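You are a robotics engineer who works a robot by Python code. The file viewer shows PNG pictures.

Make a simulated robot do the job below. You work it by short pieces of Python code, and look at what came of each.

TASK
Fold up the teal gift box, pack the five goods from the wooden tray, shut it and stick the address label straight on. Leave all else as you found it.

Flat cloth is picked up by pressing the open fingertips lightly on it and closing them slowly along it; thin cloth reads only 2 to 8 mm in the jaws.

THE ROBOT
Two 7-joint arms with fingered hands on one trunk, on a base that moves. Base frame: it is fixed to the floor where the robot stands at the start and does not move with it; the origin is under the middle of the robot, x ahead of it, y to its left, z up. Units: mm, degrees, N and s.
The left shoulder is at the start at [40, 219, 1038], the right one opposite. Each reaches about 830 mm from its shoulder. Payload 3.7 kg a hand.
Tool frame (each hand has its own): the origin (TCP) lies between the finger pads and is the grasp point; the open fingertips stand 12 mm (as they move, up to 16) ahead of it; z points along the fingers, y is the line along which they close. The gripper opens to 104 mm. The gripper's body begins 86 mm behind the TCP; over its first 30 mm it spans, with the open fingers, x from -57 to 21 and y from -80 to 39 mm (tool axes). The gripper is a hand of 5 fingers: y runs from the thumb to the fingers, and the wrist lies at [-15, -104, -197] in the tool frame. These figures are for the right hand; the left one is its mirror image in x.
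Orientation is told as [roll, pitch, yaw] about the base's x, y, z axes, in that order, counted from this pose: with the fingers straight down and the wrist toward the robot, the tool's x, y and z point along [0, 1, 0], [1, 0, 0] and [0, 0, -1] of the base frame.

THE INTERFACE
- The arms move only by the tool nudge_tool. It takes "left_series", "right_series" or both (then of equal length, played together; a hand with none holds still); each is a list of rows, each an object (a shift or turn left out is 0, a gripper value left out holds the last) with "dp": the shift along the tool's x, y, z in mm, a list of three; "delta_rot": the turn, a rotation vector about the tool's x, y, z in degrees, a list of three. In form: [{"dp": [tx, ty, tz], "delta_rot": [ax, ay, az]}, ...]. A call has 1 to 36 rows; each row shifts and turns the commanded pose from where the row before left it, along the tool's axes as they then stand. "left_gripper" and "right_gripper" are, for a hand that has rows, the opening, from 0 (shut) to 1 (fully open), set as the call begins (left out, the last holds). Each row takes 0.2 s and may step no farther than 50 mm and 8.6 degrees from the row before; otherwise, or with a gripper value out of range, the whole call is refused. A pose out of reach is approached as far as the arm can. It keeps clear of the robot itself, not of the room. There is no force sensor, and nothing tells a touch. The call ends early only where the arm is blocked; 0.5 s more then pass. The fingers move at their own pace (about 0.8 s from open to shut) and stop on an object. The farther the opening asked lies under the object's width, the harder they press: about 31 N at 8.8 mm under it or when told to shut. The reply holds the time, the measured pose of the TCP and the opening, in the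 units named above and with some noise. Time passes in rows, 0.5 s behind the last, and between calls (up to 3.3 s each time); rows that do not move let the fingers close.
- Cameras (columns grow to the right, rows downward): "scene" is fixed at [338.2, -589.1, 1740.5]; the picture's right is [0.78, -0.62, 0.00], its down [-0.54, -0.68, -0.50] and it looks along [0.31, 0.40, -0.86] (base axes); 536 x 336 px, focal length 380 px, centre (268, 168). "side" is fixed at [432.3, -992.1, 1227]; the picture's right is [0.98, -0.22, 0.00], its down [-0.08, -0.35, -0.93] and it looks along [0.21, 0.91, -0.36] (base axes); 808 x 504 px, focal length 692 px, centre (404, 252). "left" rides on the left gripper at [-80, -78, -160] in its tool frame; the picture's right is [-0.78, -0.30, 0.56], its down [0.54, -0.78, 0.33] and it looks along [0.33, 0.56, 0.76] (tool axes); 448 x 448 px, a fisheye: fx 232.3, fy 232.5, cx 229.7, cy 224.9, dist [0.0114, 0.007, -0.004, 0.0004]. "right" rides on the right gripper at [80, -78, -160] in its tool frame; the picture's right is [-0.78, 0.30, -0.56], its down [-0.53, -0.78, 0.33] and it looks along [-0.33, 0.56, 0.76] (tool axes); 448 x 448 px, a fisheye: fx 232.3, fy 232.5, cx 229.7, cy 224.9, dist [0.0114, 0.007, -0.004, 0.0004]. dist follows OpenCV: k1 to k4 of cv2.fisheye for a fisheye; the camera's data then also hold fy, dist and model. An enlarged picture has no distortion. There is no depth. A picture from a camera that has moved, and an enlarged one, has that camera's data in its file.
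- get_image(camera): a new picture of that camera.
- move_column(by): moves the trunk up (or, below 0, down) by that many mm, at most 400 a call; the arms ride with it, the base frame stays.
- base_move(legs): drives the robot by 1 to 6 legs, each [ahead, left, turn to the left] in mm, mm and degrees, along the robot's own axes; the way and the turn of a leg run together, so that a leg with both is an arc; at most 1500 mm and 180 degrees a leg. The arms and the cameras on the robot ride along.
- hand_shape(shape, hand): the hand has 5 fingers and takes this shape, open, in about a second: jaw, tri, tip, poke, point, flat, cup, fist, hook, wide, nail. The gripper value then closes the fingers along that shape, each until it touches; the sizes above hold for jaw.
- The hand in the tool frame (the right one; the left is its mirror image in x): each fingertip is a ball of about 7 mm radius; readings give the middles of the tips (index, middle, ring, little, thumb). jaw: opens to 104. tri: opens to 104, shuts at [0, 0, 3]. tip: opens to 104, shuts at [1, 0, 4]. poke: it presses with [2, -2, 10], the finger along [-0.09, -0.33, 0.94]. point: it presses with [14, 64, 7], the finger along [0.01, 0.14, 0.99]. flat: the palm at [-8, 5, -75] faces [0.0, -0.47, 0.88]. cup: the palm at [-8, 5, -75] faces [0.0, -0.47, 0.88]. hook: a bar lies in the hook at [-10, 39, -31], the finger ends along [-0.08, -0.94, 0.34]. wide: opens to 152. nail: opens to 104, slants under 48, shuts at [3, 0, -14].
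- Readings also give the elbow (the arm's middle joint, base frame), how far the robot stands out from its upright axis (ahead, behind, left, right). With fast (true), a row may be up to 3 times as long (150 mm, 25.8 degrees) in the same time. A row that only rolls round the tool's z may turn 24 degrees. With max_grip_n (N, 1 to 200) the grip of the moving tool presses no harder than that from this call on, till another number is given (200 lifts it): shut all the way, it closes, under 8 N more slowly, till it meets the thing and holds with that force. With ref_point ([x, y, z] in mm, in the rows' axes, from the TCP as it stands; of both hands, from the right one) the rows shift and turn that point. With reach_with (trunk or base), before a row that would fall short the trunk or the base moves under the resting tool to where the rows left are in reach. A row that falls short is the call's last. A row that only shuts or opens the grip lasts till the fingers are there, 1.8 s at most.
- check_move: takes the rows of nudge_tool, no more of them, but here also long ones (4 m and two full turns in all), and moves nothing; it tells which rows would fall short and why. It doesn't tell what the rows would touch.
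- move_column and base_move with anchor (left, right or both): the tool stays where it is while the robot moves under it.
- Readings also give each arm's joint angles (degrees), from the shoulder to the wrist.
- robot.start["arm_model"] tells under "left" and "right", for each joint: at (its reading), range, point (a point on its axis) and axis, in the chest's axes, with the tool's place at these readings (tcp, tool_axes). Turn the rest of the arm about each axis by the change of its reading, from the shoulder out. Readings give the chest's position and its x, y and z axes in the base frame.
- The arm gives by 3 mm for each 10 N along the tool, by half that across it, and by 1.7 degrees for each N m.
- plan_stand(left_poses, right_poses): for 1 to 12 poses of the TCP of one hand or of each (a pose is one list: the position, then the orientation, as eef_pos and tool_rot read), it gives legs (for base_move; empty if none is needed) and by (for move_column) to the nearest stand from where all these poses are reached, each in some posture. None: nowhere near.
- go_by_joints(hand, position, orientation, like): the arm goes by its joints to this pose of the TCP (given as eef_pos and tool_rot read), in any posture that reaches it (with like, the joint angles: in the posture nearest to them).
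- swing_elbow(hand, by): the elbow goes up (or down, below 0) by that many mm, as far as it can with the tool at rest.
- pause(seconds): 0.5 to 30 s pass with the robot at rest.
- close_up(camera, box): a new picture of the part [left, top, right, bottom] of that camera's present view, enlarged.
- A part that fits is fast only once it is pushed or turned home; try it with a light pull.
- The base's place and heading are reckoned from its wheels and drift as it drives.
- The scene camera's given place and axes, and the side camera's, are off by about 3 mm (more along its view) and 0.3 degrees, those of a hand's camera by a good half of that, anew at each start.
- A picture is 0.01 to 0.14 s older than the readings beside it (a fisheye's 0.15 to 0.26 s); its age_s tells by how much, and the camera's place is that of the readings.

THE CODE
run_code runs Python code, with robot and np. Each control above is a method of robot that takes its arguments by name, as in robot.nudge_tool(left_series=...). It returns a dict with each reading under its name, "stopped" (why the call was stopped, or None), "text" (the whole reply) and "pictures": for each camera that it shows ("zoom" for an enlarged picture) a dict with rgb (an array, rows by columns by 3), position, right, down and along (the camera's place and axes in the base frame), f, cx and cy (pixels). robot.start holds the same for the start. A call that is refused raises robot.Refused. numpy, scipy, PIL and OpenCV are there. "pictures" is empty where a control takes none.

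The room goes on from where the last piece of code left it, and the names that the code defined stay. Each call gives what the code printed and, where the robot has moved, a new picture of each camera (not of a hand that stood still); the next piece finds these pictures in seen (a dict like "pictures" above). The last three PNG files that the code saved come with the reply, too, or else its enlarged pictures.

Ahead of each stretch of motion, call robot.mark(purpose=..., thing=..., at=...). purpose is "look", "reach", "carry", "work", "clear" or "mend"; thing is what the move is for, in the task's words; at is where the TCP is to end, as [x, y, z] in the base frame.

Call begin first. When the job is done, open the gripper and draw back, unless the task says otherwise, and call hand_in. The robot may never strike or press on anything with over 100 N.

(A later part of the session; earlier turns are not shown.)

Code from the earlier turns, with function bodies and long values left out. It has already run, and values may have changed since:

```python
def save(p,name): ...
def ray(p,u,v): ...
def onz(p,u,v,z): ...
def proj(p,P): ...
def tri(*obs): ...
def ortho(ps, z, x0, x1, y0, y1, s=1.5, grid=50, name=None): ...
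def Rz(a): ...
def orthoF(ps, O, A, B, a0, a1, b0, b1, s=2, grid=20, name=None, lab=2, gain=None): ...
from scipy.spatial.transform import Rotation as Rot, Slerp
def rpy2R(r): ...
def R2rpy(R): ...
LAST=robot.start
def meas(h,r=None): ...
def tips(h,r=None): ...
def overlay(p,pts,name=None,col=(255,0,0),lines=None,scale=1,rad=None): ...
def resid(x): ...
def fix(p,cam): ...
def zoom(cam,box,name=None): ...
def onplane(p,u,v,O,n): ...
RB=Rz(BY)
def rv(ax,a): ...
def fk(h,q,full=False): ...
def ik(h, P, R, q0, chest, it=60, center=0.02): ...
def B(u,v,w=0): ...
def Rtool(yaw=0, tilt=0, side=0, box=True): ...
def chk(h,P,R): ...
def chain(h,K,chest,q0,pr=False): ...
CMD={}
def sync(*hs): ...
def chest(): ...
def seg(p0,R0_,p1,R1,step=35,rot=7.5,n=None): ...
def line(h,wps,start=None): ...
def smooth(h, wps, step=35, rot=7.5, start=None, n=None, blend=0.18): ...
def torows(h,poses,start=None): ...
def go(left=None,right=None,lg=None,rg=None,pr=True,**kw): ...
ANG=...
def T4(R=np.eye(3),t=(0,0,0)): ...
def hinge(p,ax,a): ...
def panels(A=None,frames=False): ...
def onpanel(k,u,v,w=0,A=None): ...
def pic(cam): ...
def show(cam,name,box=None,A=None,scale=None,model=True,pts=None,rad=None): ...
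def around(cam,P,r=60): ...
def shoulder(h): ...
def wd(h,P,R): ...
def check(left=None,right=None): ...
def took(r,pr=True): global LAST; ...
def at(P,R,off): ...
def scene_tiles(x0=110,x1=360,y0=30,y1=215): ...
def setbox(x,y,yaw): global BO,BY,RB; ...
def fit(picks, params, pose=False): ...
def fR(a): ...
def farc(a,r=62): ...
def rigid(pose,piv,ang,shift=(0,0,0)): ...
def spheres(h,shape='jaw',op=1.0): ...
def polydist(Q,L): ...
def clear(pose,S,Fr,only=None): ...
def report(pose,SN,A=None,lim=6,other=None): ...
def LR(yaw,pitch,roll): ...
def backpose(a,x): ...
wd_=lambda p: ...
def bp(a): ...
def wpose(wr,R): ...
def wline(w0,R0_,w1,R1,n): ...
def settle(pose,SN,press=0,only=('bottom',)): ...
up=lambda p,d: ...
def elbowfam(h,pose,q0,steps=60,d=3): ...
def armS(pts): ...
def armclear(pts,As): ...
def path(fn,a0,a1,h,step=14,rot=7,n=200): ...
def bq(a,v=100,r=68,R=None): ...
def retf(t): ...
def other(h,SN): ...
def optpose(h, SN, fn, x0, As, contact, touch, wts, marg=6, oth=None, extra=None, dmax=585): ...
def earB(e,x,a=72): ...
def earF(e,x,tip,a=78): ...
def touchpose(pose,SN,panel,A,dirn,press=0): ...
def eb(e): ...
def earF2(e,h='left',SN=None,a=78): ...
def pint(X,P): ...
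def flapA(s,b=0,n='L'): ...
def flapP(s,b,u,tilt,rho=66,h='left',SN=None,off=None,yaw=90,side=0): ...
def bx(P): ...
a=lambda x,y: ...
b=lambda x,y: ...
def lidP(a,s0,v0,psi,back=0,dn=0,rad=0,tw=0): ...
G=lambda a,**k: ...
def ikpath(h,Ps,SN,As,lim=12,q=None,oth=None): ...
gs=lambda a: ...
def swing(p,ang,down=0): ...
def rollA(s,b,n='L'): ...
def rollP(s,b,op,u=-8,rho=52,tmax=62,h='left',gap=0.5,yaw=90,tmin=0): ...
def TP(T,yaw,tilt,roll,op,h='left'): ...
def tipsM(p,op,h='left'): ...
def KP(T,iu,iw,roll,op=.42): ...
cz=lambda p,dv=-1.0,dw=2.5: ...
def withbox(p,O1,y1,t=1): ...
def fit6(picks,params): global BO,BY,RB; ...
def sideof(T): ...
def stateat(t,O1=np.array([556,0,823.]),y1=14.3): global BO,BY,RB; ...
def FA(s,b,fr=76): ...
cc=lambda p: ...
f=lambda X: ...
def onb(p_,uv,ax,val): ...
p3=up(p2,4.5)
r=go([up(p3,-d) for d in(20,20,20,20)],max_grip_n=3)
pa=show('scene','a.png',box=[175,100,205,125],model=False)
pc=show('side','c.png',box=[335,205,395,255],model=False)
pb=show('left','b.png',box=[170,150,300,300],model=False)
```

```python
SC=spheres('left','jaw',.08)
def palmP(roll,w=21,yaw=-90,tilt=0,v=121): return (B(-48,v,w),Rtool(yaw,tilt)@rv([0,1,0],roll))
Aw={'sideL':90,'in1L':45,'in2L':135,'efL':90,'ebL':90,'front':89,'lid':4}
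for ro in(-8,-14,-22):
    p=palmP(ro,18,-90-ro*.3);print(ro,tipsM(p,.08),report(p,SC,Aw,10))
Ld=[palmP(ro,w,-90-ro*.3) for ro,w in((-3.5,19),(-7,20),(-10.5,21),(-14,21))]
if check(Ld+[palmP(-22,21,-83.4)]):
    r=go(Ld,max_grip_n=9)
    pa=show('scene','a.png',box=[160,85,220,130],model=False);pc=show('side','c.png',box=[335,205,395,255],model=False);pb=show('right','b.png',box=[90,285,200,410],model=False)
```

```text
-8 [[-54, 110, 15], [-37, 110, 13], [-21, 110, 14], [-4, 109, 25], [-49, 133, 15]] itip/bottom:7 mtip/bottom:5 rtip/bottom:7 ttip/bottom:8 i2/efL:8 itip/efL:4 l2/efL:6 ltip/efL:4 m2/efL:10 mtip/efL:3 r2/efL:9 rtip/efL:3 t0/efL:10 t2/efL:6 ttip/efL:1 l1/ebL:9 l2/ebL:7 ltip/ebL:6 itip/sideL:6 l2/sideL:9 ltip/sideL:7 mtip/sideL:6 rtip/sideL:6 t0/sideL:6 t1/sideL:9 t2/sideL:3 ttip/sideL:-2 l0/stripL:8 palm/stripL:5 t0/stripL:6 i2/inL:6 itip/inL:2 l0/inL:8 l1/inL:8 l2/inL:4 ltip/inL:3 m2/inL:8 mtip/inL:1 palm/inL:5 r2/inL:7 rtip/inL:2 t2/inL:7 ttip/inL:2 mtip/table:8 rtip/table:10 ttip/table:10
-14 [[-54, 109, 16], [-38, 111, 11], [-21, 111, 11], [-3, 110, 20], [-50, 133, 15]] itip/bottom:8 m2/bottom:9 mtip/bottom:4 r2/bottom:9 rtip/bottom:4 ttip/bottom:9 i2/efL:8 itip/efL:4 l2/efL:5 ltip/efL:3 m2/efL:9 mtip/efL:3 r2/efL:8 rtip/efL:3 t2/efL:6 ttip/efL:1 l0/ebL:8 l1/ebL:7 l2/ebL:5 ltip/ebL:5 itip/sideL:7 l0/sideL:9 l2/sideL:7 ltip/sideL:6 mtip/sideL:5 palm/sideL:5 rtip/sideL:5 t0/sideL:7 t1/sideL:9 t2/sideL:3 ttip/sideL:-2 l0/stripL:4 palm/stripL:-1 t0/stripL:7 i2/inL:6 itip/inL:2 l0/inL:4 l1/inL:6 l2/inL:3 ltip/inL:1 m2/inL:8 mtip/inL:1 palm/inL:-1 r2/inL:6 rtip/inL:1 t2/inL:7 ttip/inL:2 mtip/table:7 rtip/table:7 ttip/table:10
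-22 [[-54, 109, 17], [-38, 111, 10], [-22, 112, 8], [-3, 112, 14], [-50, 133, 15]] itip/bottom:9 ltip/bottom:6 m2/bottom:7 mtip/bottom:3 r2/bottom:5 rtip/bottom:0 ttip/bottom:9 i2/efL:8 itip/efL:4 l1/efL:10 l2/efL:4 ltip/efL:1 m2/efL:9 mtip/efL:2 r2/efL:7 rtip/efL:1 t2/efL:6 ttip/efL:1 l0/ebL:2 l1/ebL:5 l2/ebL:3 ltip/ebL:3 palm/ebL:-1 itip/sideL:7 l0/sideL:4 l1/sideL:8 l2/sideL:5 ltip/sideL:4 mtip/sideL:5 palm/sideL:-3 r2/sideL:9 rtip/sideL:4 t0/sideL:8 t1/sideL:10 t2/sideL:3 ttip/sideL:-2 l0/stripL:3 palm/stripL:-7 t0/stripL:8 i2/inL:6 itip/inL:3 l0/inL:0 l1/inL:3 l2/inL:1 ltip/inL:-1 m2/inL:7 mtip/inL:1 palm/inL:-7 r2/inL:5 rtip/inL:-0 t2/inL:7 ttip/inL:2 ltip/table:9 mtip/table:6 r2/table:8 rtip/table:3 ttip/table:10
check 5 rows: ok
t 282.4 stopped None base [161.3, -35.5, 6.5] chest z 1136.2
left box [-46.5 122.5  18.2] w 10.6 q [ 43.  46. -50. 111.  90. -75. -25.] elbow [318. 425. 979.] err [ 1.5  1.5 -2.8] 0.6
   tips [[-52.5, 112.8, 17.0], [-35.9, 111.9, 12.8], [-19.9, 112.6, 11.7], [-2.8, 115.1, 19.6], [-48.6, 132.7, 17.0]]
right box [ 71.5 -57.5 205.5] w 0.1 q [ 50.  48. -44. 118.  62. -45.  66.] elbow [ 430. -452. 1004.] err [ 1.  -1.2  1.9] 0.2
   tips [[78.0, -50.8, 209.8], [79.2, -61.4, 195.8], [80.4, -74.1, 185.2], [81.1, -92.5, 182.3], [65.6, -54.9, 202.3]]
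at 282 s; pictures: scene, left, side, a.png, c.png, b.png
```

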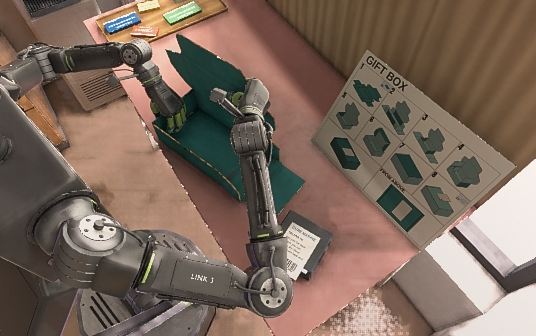

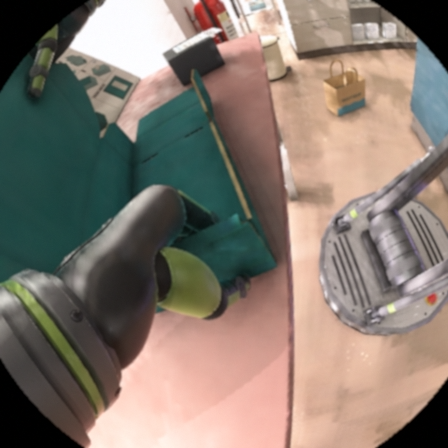

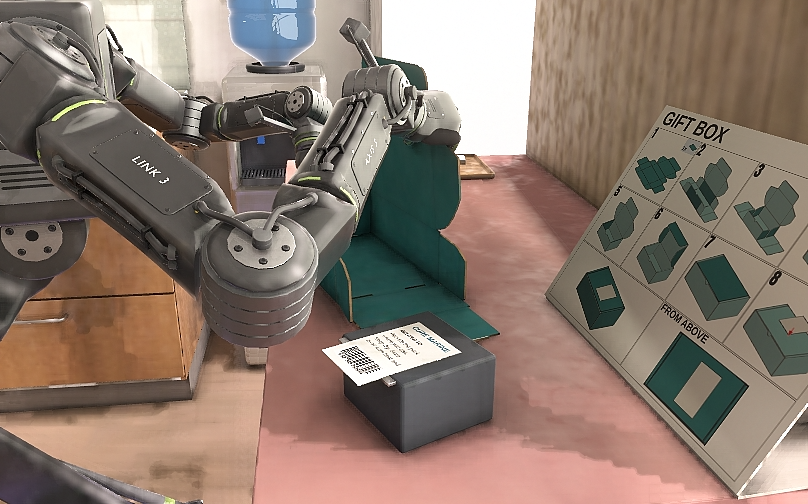

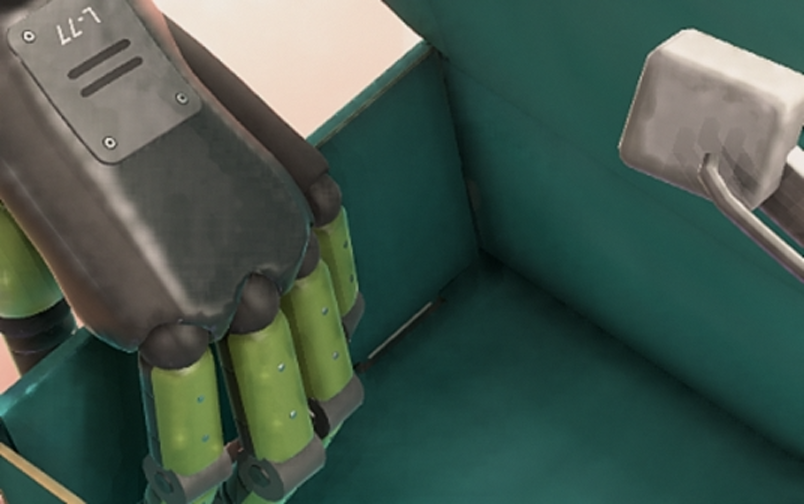

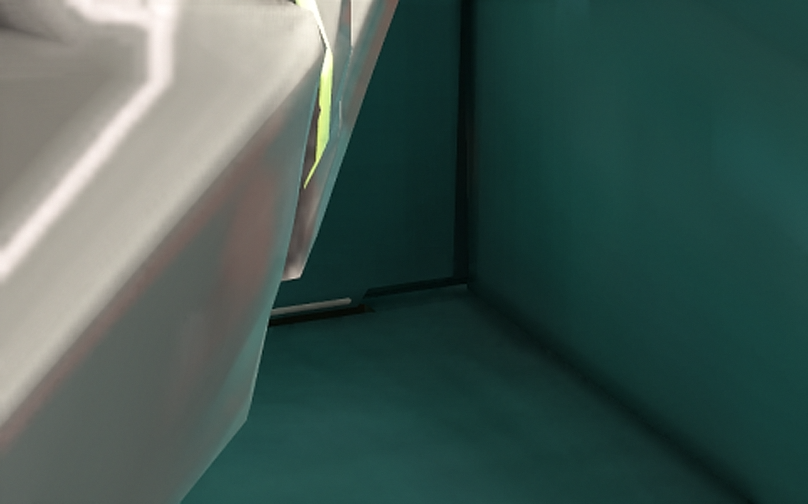

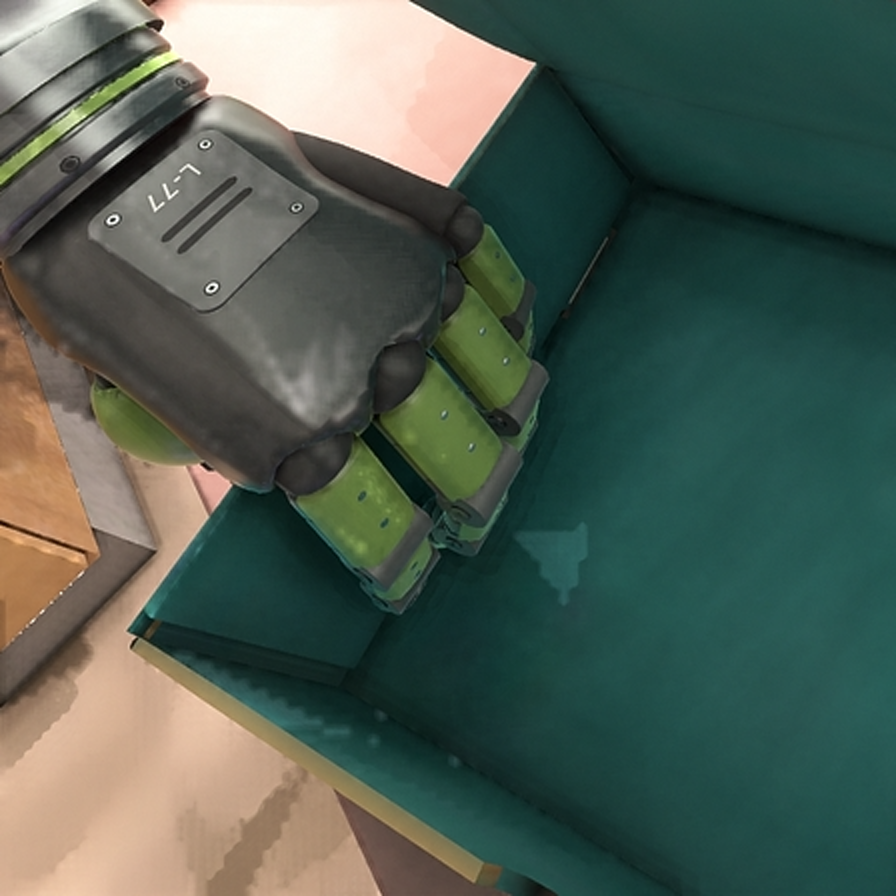

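```python
Ld=[palmP(ro,w,yw) for ro,w,yw in((-17.5,21.3,-85),(-21,21.6,-84),(-24.5,22,-83),(-28,22.3,-82))]
print(report(up(Ld[-1],-3),SC,Aw,3))
r=go(Ld)
pa=show('scene','a.png',box=[175,100,205,125],model=False);pc=show('side','c.png',box=[335,205,395,255],model=False);pb=show('right','b.png',box=[90,285,200,410],model=False)
```

```text
rtip/bottom:-1 l2/efL:3 ltip/efL:-0 mtip/efL:2 rtip/efL:1 ttip/efL:1 l0/ebL:-1 l2/ebL:2 ltip/ebL:3 palm/ebL:-8 l0/sideL:2 ltip/sideL:3 palm/sideL:-7 ttip/sideL:-2 palm/stripL:-8 itip/inL:3 l0/inL:-2 l1/inL:2 l2/inL:-0 ltip/inL:-2 mtip/inL:1 palm/inL:-10 rtip/inL:-1 ttip/inL:2 rtip/table:2
t 283.7 stopped None base [161.2, -35.6, 6.5] chest z 1136.9
left box [-48.7 118.4  27.8] w 8.9 q [ 45.  43. -50. 104.  98. -79. -24.] elbow [332. 412. 974.] err [-0.7 -2.6  5.5] 5.0
   tips [[-54.7, 110.8, 28.9], [-38.8, 109.7, 20.6], [-23.3, 109.5, 17.0], [-3.6, 113.0, 19.9], [-48.7, 132.3, 24.4]]
right box [ 68.5 -56.8 205.2] w 0.1 q [ 50.  48. -44. 118.  62. -45.  66.] elbow [ 428. -452. 1002.] err [-2.  -0.5  1.6] 0.4
   tips [[74.0, -50.2, 208.7], [76.2, -60.8, 195.5], [78.4, -73.7, 185.6], [78.6, -92.7, 180.9], [61.6, -53.9, 201.9]]
at 284 s; pictures: scene, left, side, a.png, c.png, b.png
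```

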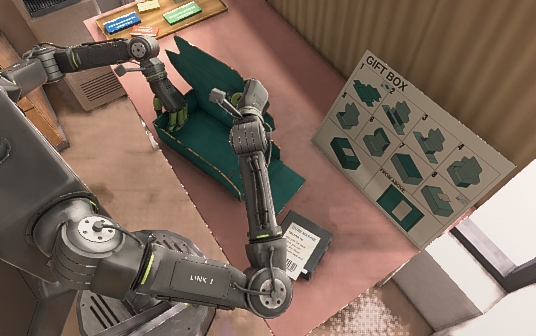

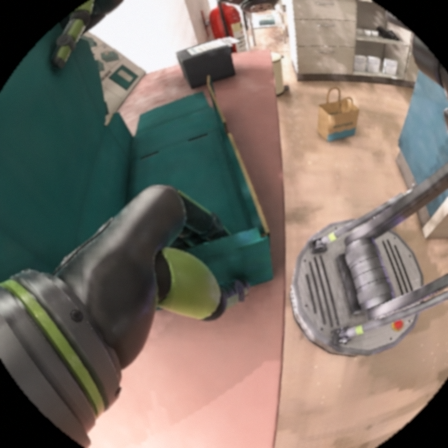

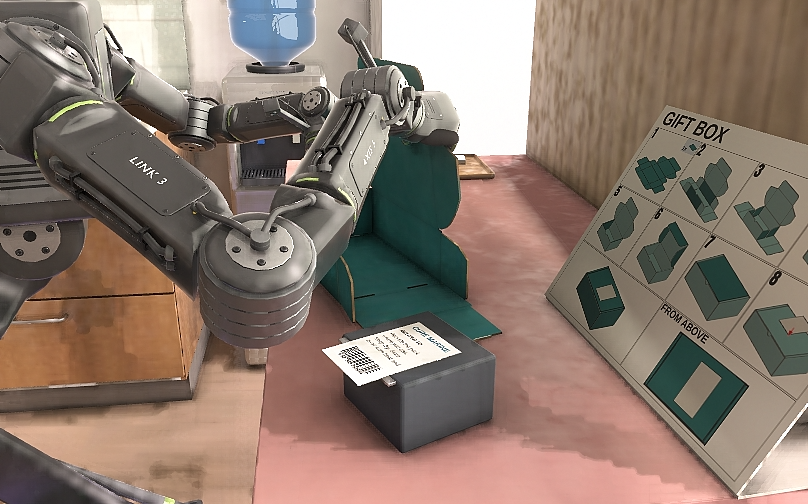

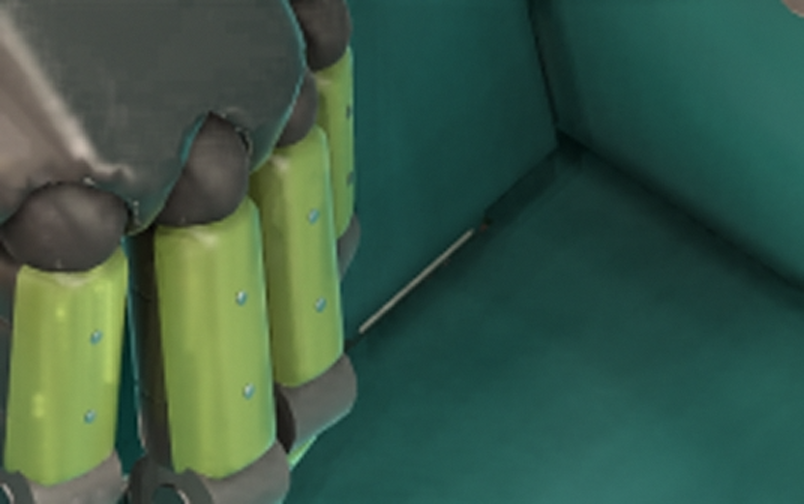

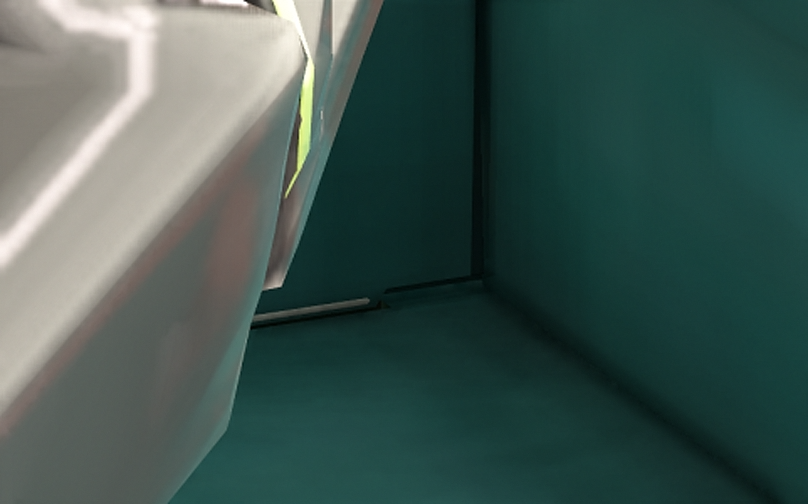

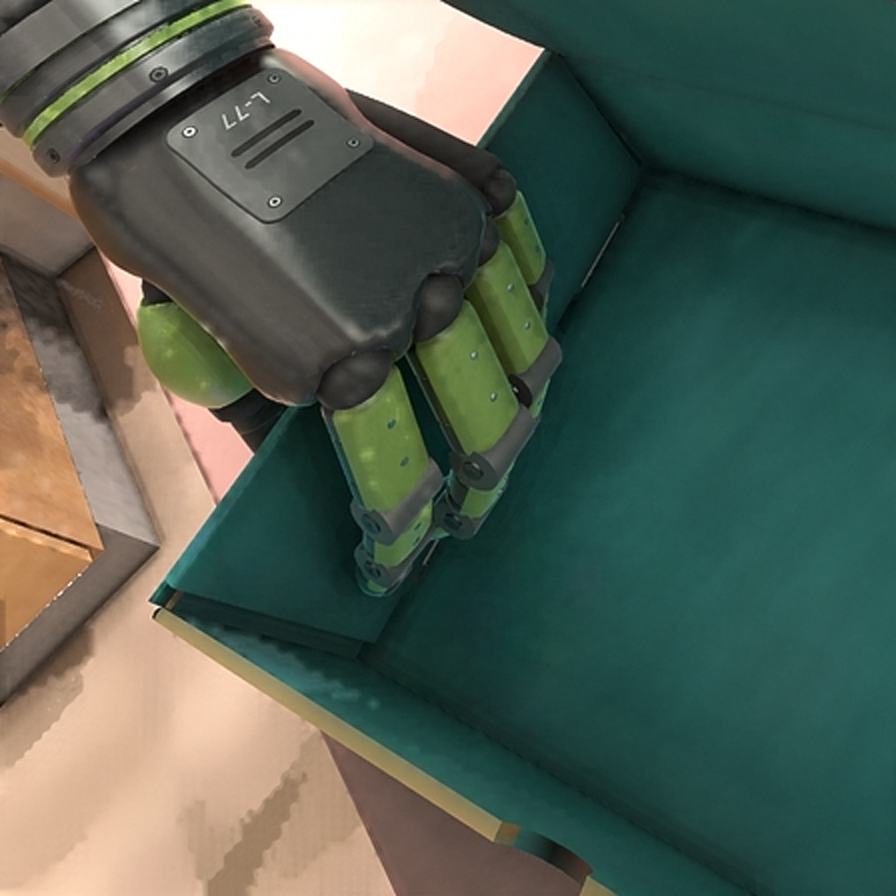

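```python
p,R=meas('left');print((RB.T@Rot.from_matrix(R@CMD['left'][1].T).as_rotvec(degrees=True)).round(1))
Ld=[palmP(-28,w,yw,ti) for w,yw,ti in((21.5,-83.5,-1),(20.7,-85,-2),(20,-86.5,-3),(19.3,-88,-3.5),(19.3,-88,-3.5))]
print(report(up(Ld[-1],3),SC,Aw,3))
r=go(Ld)
p,R=meas('left');print((RB.T@Rot.from_matrix(R@CMD['left'][1].T).as_rotvec(degrees=True)).round(1))
pa=show('scene','a.png',box=[175,100,205,125],model=False);pc=show('side','c.png',box=[335,205,395,255],model=False);pb=show('right','b.png',box=[90,285,200,410],model=False)
```

```text
[ 0.4 -4.5 -2.1]
rtip/bottom:1 adapt/dustL:-11 wrist/dustL:-18 mtip/efL:3 rtip/efL:3 ttip/efL:1 palm/ebL:-3 palm/sideL:-7 t2/sideL:3 ttip/sideL:-2 palm/stripL:-13 itip/inL:2 ltip/inL:2 mtip/inL:1 palm/inL:-13 rtip/inL:1 ttip/inL:2
t 285.2 stopped None base [161.4, -35.5, 6.5] chest z 1136.8
left box [-46.9 122.5  23.8] w 9.0 q [ 48.  40. -52. 101.  98. -84. -25.] elbow [348. 402. 974.] err [1.1 1.5 4.5] 3.0
   tips [[-53.1, 114.7, 23.8], [-37.9, 113.4, 15.8], [-22.5, 112.3, 11.7], [-2.1, 115.2, 16.4], [-48.0, 134.3, 21.3]]
right box [ 70.2 -55.9 205.5] w 0.1 q [ 50.  48. -44. 118.  62. -45.  66.] elbow [ 428. -452. 1002.] err [-0.3  0.4  1.9] 0.2
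   tips [[75.8, -49.2, 209.0], [77.9, -59.8, 195.8], [79.3, -72.7, 185.5], [80.3, -91.8, 181.2], [63.4, -52.9, 202.2]]
[-0.2 -2.9 -0.6]
at 285 s; pictures: scene, left, side, a.png, c.png, b.png
```

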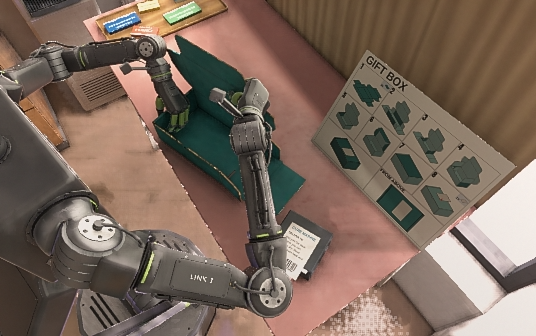

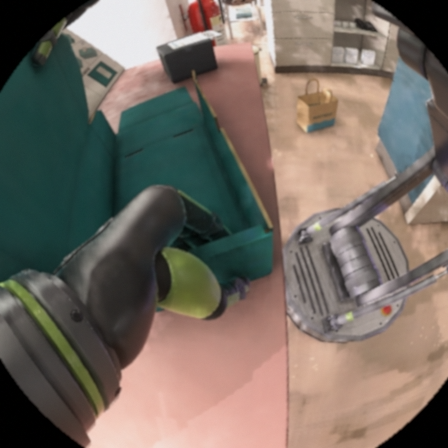

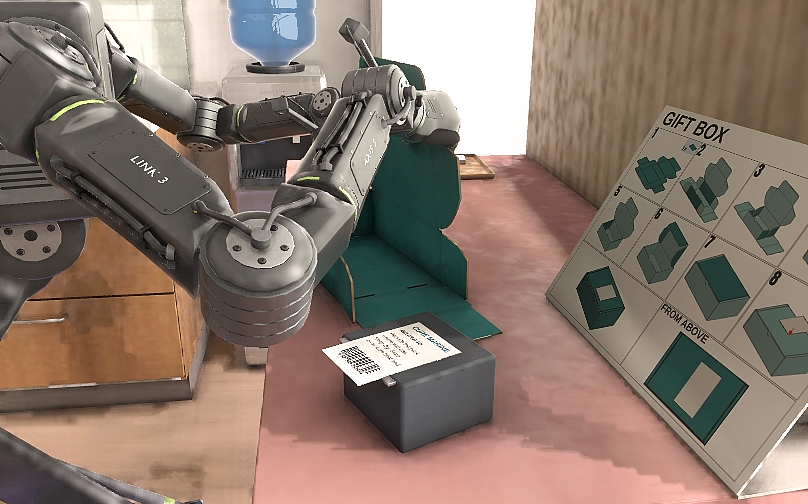

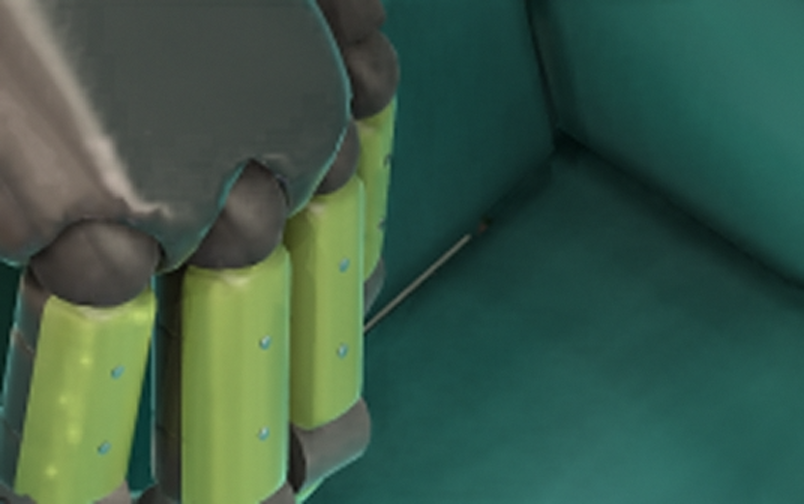

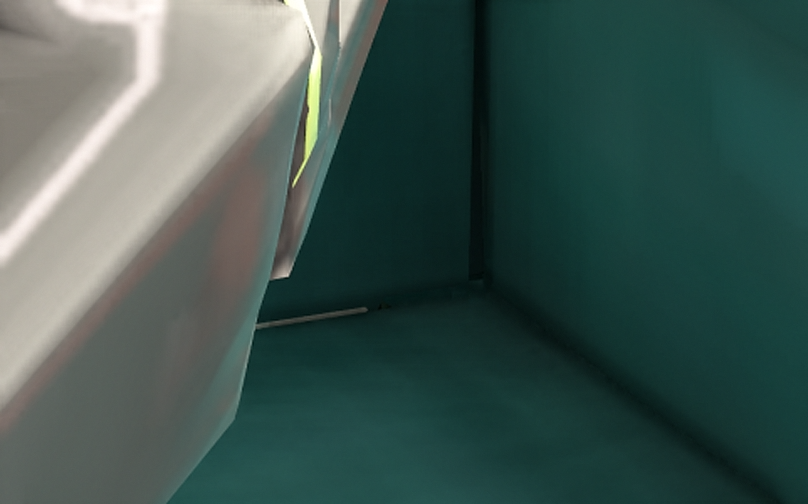

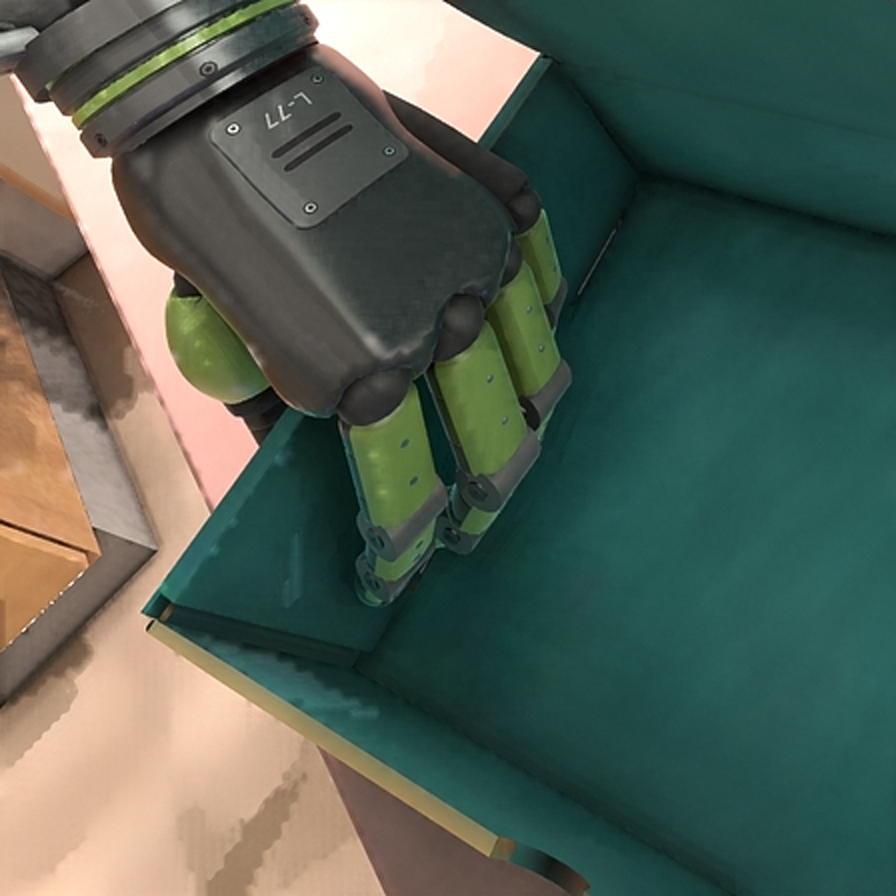

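```python
Ld=[palmP(ro,w,yw,ti) for ro,w,yw,ti in((-28.5,17.5,-88.3,-3.7),(-29,16,-88.6,-3.9),(-29.5,14.8,-89,-4),(-29.5,14.8,-89,-4))]
r=go(Ld)
p,R=meas('left');print((RB.T@Rot.from_matrix(R@CMD['left'][1].T).as_rotvec(degrees=True)).round(1))
pa=show('scene','a.png',box=[175,100,205,125],model=False);pc=show('side','c.png',box=[335,205,395,255],model=False);pb=show('right','b.png',box=[100,290,190,390],model=False)
```

```text
t 286.2 stopped None base [161.2, -35.5, 6.5] chest z 1135.8
left box [-46.5 121.5  24.7] w 9.8 q [ 48.  40. -52. 100.  98. -85. -25.] elbow [353. 402. 978.] err [1.5 0.5 9.9] 4.1
   tips [[-52.8, 113.8, 24.8], [-37.6, 112.5, 16.7], [-22.3, 111.2, 12.4], [-1.8, 113.9, 17.0], [-48.1, 134.3, 22.8]]
right box [ 68.2 -56.6 204.8] w 0.1 q [ 50.  48. -44. 118.  62. -45.  66.] elbow [ 428. -452. 1002.] err [-2.3 -0.3  1.2] 0.1
   tips [[73.8, -49.9, 208.3], [75.9, -60.5, 195.1], [77.2, -73.4, 184.8], [78.2, -92.5, 180.5], [61.4, -53.6, 201.5]]
[-0.6 -4.  -0.2]
at 286 s; pictures: scene, side, a.png, c.png, b.png
```

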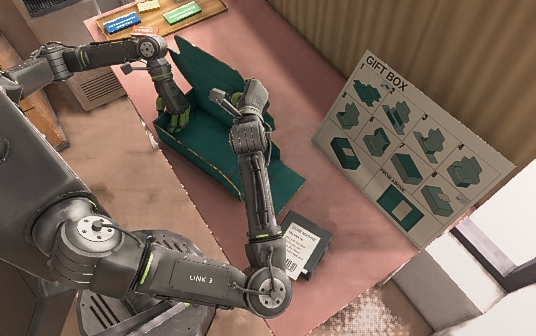

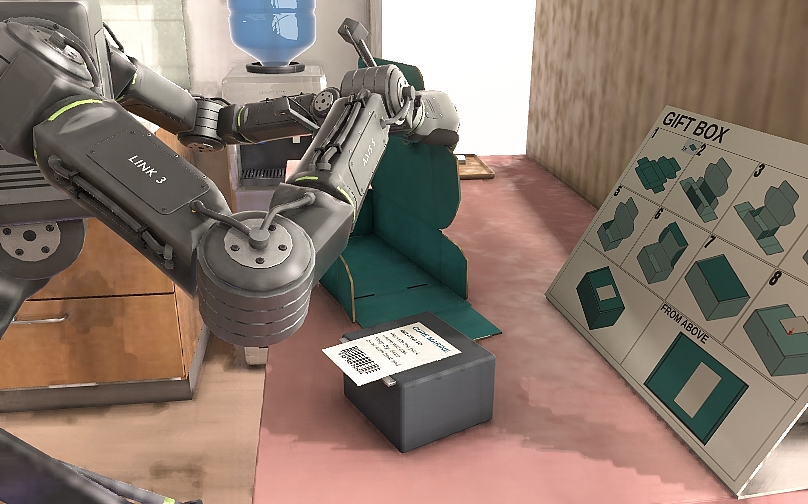

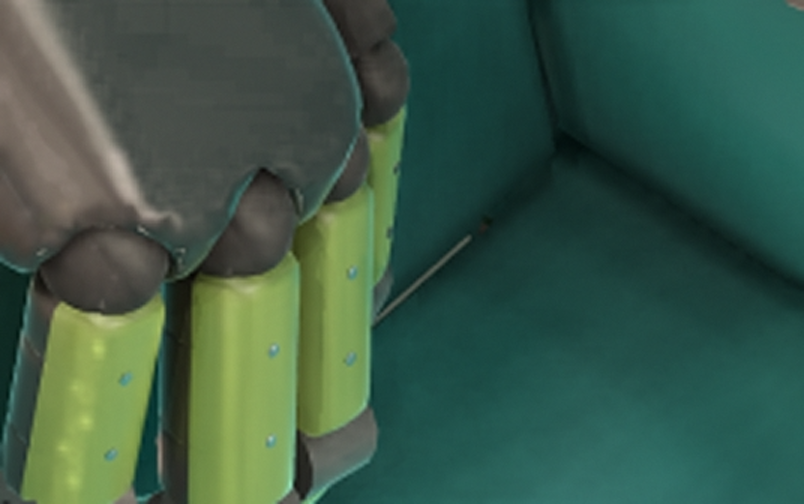

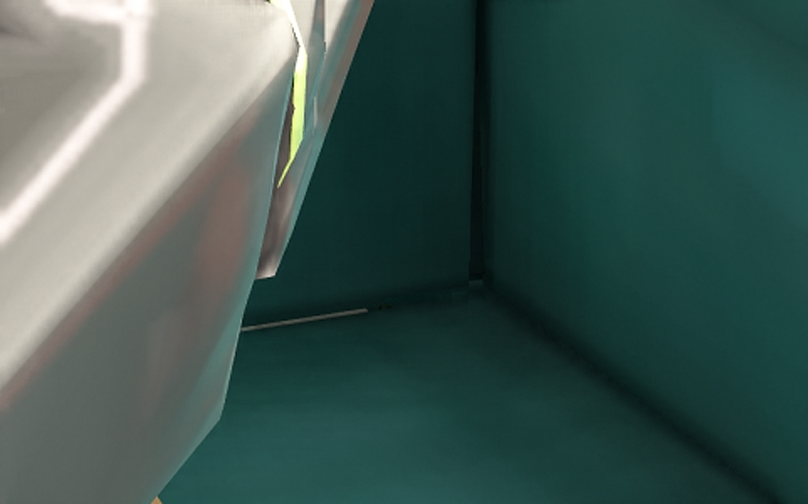

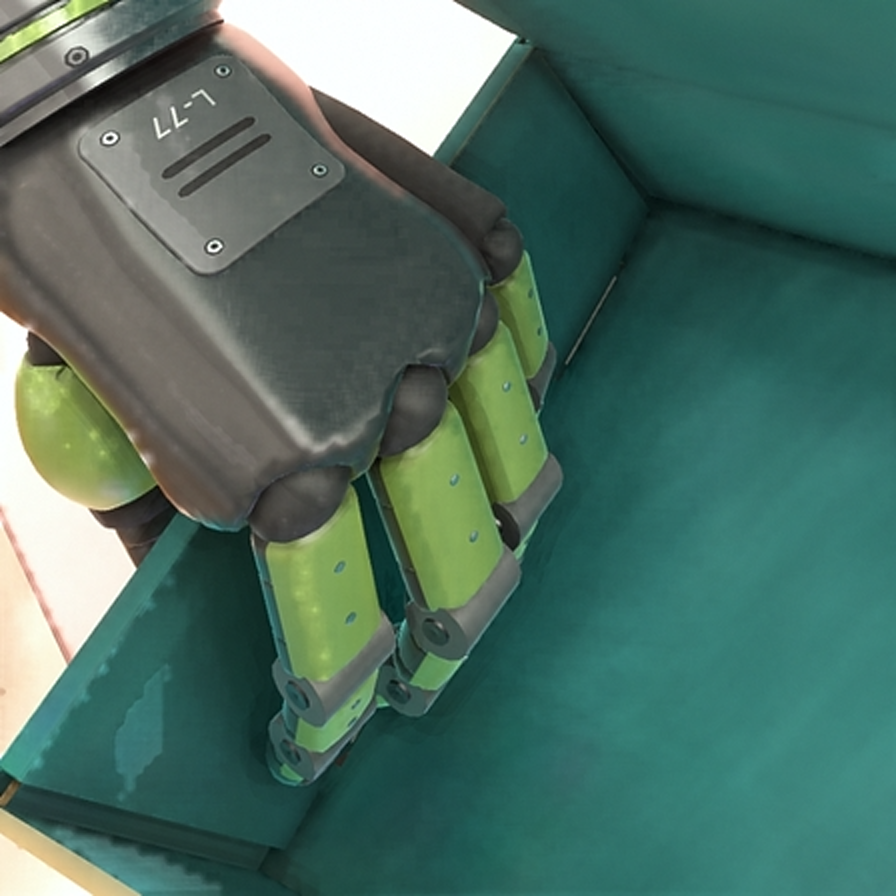

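```python
Ld=[palmP(ro,w,yw,ti,v) for ro,w,yw,ti,v in((-27,24,-88.5,-3,121.5),(-22,27,-89,-2,122),(-15,30,-89.5,-1,122),(-7,34,-90,0,122),(0,38,-90,0,122))]
robot.mark(purpose='clear',thing='left side wall of the gift box (check that it holds)',at=[float(x) for x in Ld[-1][0]])
r=go(Ld,lg=0.28,max_grip_n=200)
pa=show('scene','a.png',box=[145,90,215,145],model=False);pc=show('side','c.png',box=[335,205,395,255],model=False);pb=show('right','b.png',box=[90,285,200,410],model=False)
```

```text
t 287.6 stopped None base [161.3, -35.6, 6.5] chest z 1136.0
left box [-50.  124.7  36. ] w 29.9 q [ 43.  49. -49. 122.  82. -72. -26.] elbow [306. 433. 985.] err [-2.   2.7 -2. ] 0.4
   tips [[-56.4, 103.5, 32.1], [-40.2, 103.6, 32.2], [-22.9, 102.4, 35.4], [-8.1, 99.7, 49.0], [-49.6, 146.8, 34.2]]
right box [ 70.2 -57.3 204.6] w 0.1 q [ 50.  48. -44. 118.  62. -45.  66.] elbow [ 428. -452. 1002.] err [-0.3 -1.   1. ] 0.1
   tips [[75.8, -50.7, 208.0], [77.8, -61.3, 194.9], [79.1, -74.2, 184.6], [80.0, -92.8, 181.8], [63.3, -54.4, 201.3]]
at 288 s; pictures: scene, left, side, a.png, c.png, b.png
```

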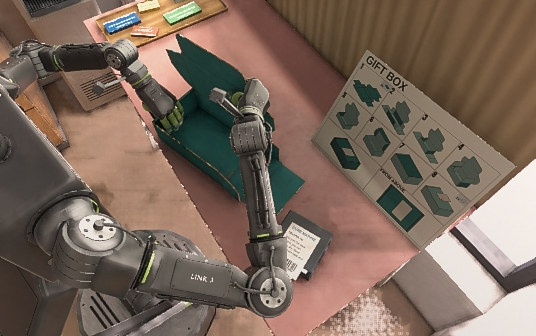

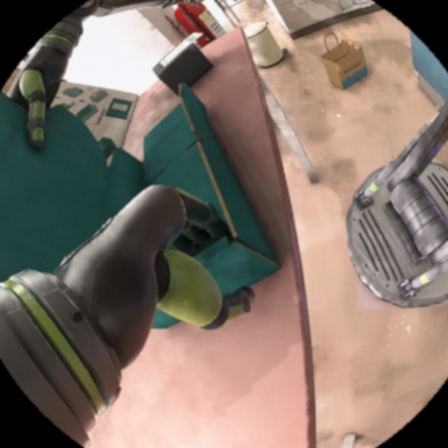

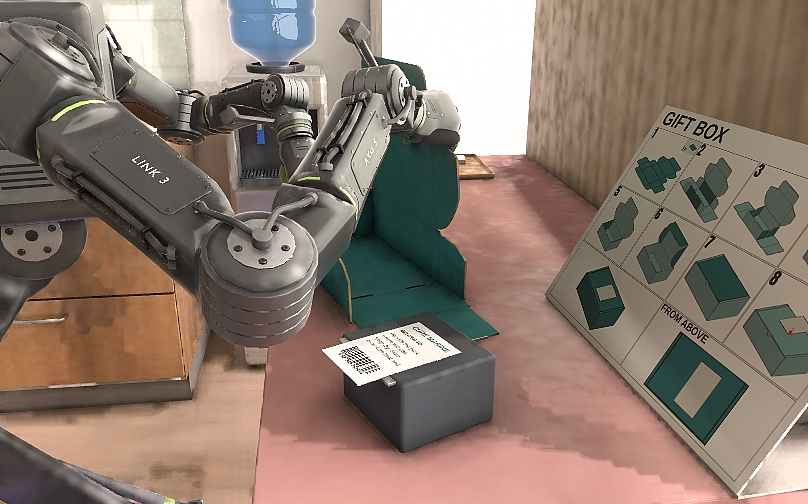

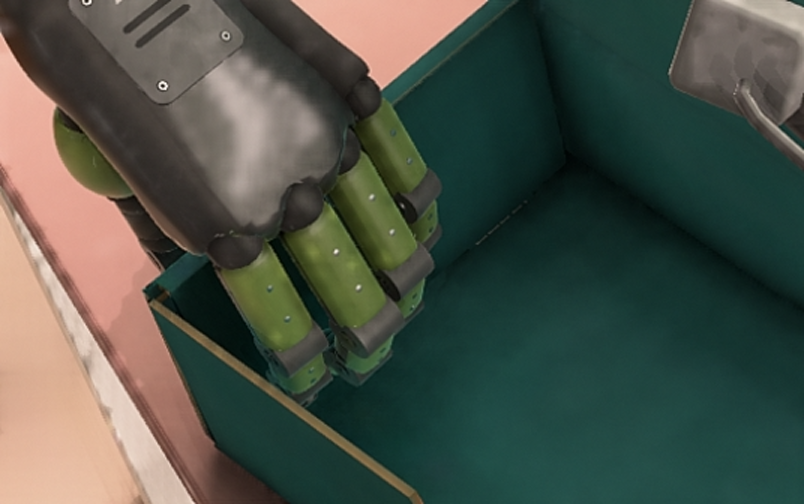

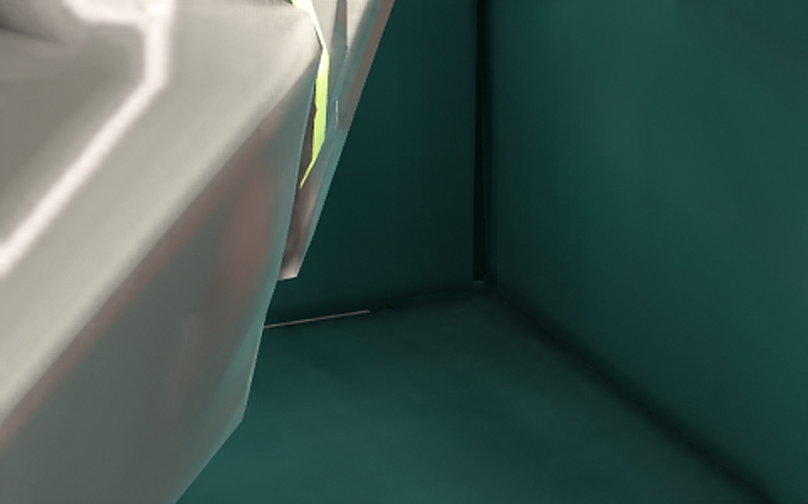

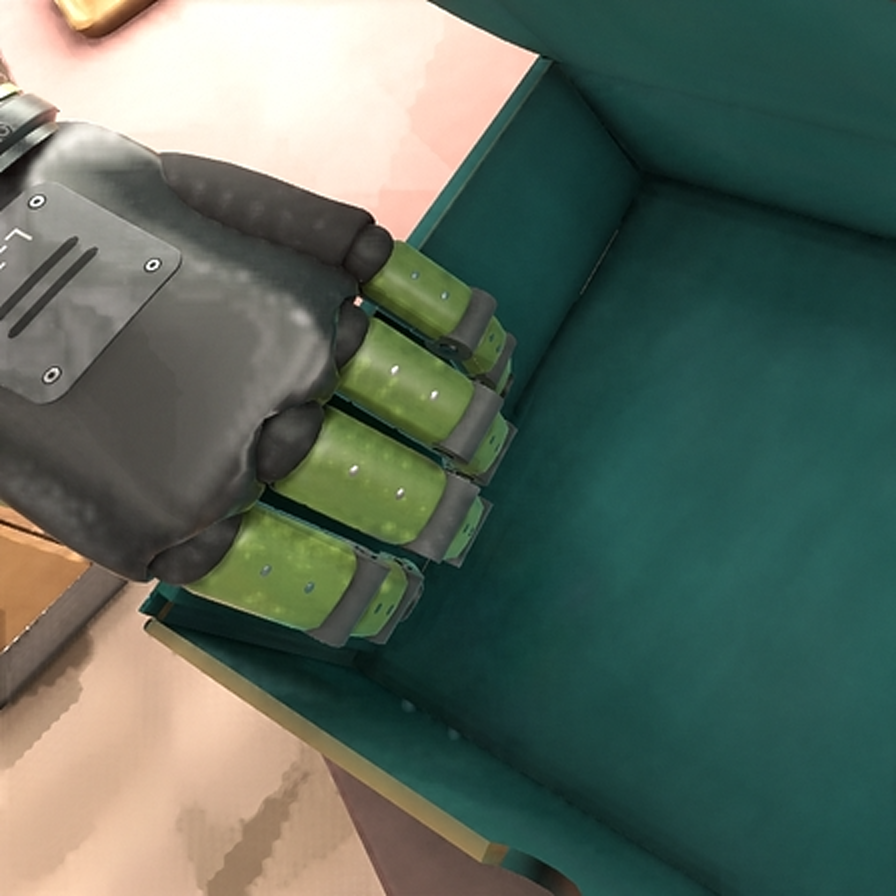

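```python
import inspect
ANG.update(sideL=90,in1L=85,in2L=95,efL=90,ebL=90,front=89,back=90,lid=3,ebR=0)
from PIL import Image
for c in ['scene','side']:
    p=pic(c); im=Image.fromarray(p['rgb']); 
    if c=='scene': im=im.resize((im.width*2,im.height*2),Image.LANCZOS)
    im.save(f'{c}_now.png')
p=pic('right'); Image.fromarray(p['rgb']).resize((896,896),Image.LANCZOS).save('r_now.png')
print(LAST)
```

```text
{'stopped': None, 'text': "t: 287.6\nleft_eef_pos: [506.1, 117.4, 859.0]\nleft_tool_rot: [0.2, -0.3, -77.7]\nleft_width: 29.9\nleft_shape: jaw\nleft_fingertips: [[-6.4, 21.2, 4.0], [9.8, 21.0, 3.9], [27.2, 22.2, 0.8], [42.0, 25.0, -12.7], [0.4, -22.1, 1.7]]\nleft_joint angles: [42.7, 49.3, -49.2, 121.9, 81.6, -71.9, -26.3]\nleft_elbow: [306.3, 433.4, 984.9]\nright_eef_pos: [662.6, -34.5, 1027.6]\nright_tool_rot: [52.1, -11.5, 11.7]\nright_width: 0.1\nright_shape: jaw\nright_fingertips: [[5.9, 6.1, 3.9], [-11.1, 5.6, 3.7], [-27.2, 5.0, -0.1], [-41.0, 5.5, -12.9], [0.3, -7.4, 3.4]]\nright_joint angles: [49.6, 47.9, -43.7, 118.2, 61.9, -45.1, 66.3]\nright_elbow: [428.3, -451.6, 1001.5]\nleft joints allow a turn about the tool's z of: [180.0, -90.0]\ntrunk travel left (down, up): [-374.0, 98.0]\nrobot x, y, heading: [161.3, -35.6, 6.5]\nstands out: [546.0, 360.0, 525.0, 523.0]\nchest position: [164.0, -32.9, 1136.0]\nchest axes: [[0.9938, 0.1115, -0.0012], [-0.1115, 0.9938, 0.0], [0.0012, 0.0002, 1.0]]", 't': 287.6, 'left_eef_pos': [506.1, 117.4, 859.0], 'left_tool_rot': [0.2, -0.3, -77.7], 'left_width': 29.9, 'left_shape': 'jaw', 'left_fingertips': [[-6.4, 21.2, 4.0], [9.8, 21.0, 3.9], [27.2, 22.2, 0.8], [42.0, 25.0, -12.7], [0.4, -22.1, 1.7]], 'left_joint angles': [42.7, 49.3, -49.2, 121.9, 81.6, -71.9, -26.3], 'left_elbow': [306.3, 433.4, 984.9], 'right_eef_pos':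 [662.6, -34.5, 1027.6], 'right_tool_rot': [52.1, -11.5, 11.7], 'right_width': 0.1, 'right_shape': 'jaw', 'right_fingertips': [[5.9, 6.1, 3.9], [-11.1, 5.6, 3.7], [-27.2, 5.0, -0.1], [-41.0, 5.5, -12.9], [0.3, -7.4, 3.4]], 'right_joint angles': [49.6, 47.9, -43.7, 118.2, 61.9, -45.1, 66.3], 'right_elbow': [428.3, -451.6, 1001.5], "left joints allow a turn about the tool's z of": [180.0, -90.0], 'trunk travel left (down, up)': [-374.0, 98.0], 'robot x, y, heading': [161.3, -35.6, 6.5], 'stands out': [546.0, 360.0, 525.0, 523.0], 'chest position': [164.0, -32.9, 1136.0], 'chest axes': [[0.9938, 0.1115, -0.0012], [-0.1115, 0.9938, 0.0], [0.0012, 0.0002, 1.0]], 'pictures': {}}
at 288 s; pictures: scene_now.png, side_now.png, r_now.png
```

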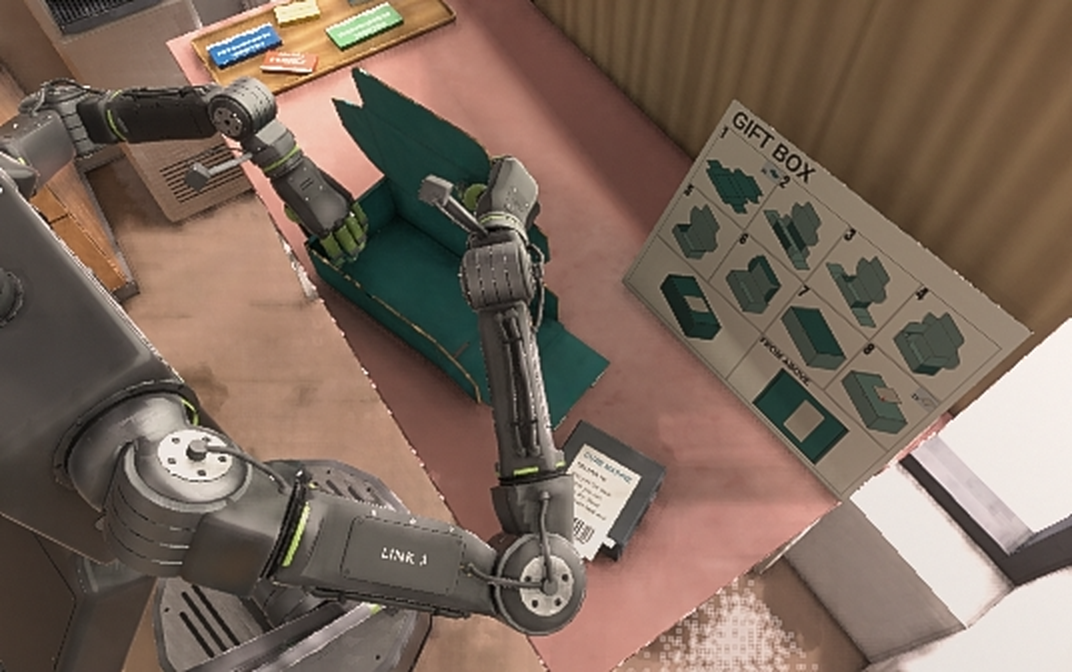

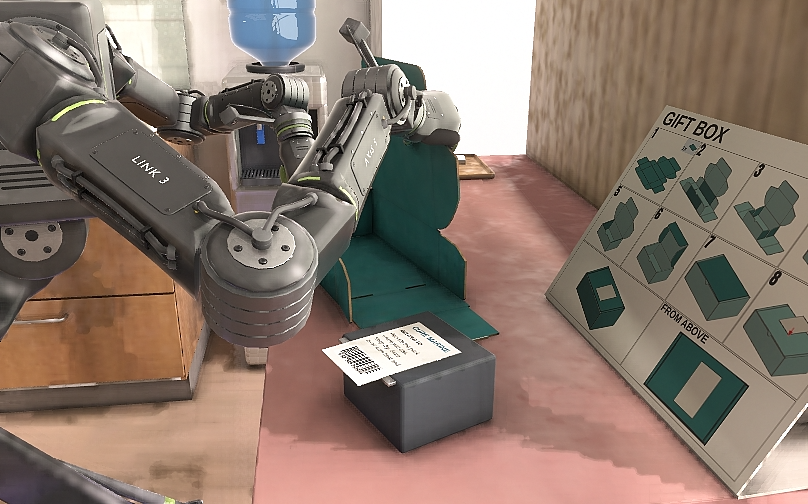

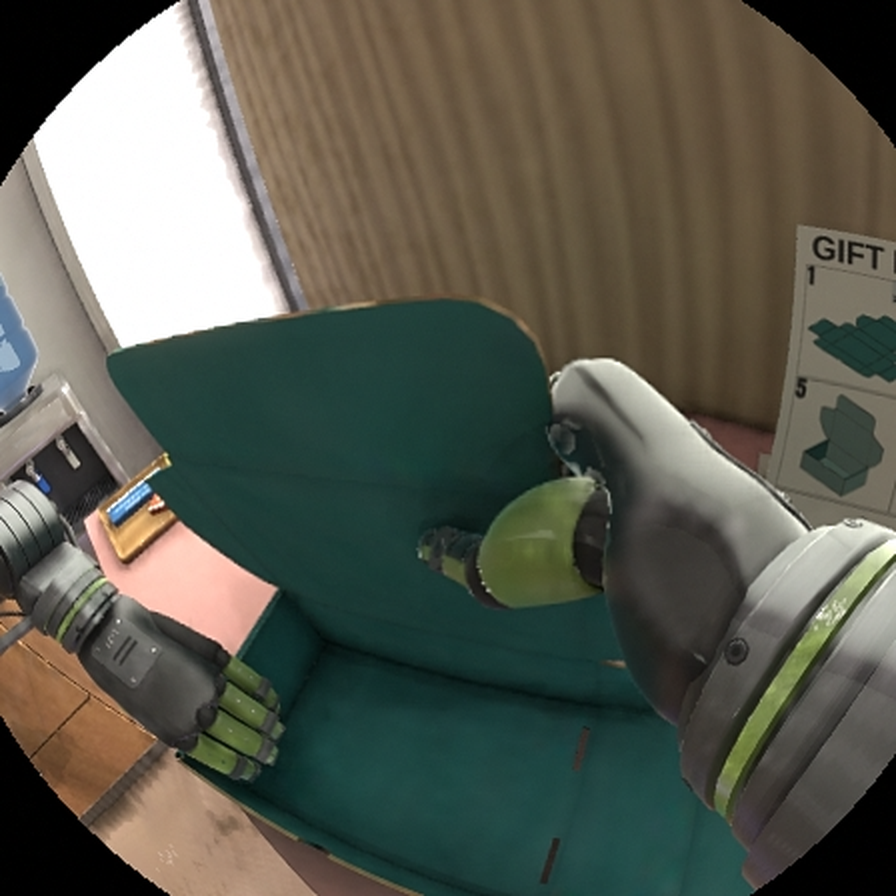

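```python
p1=show('side','s1.png',box=[300,200,540,360])
p2=show('scene','s2.png',box=[130,80,330,230])
p3=zoom('side',[540,100,808,500]);Image.fromarray(p3['rgb']).save('s3.png');print(p1['rgb'].shape,p2['rgb'].shape,p3['rgb'].shape)
```

```text
(504, 808, 3) (336, 536, 3) (504, 808, 3)
at 288 s; pictures: s1.png, s2.png, s3.png
```

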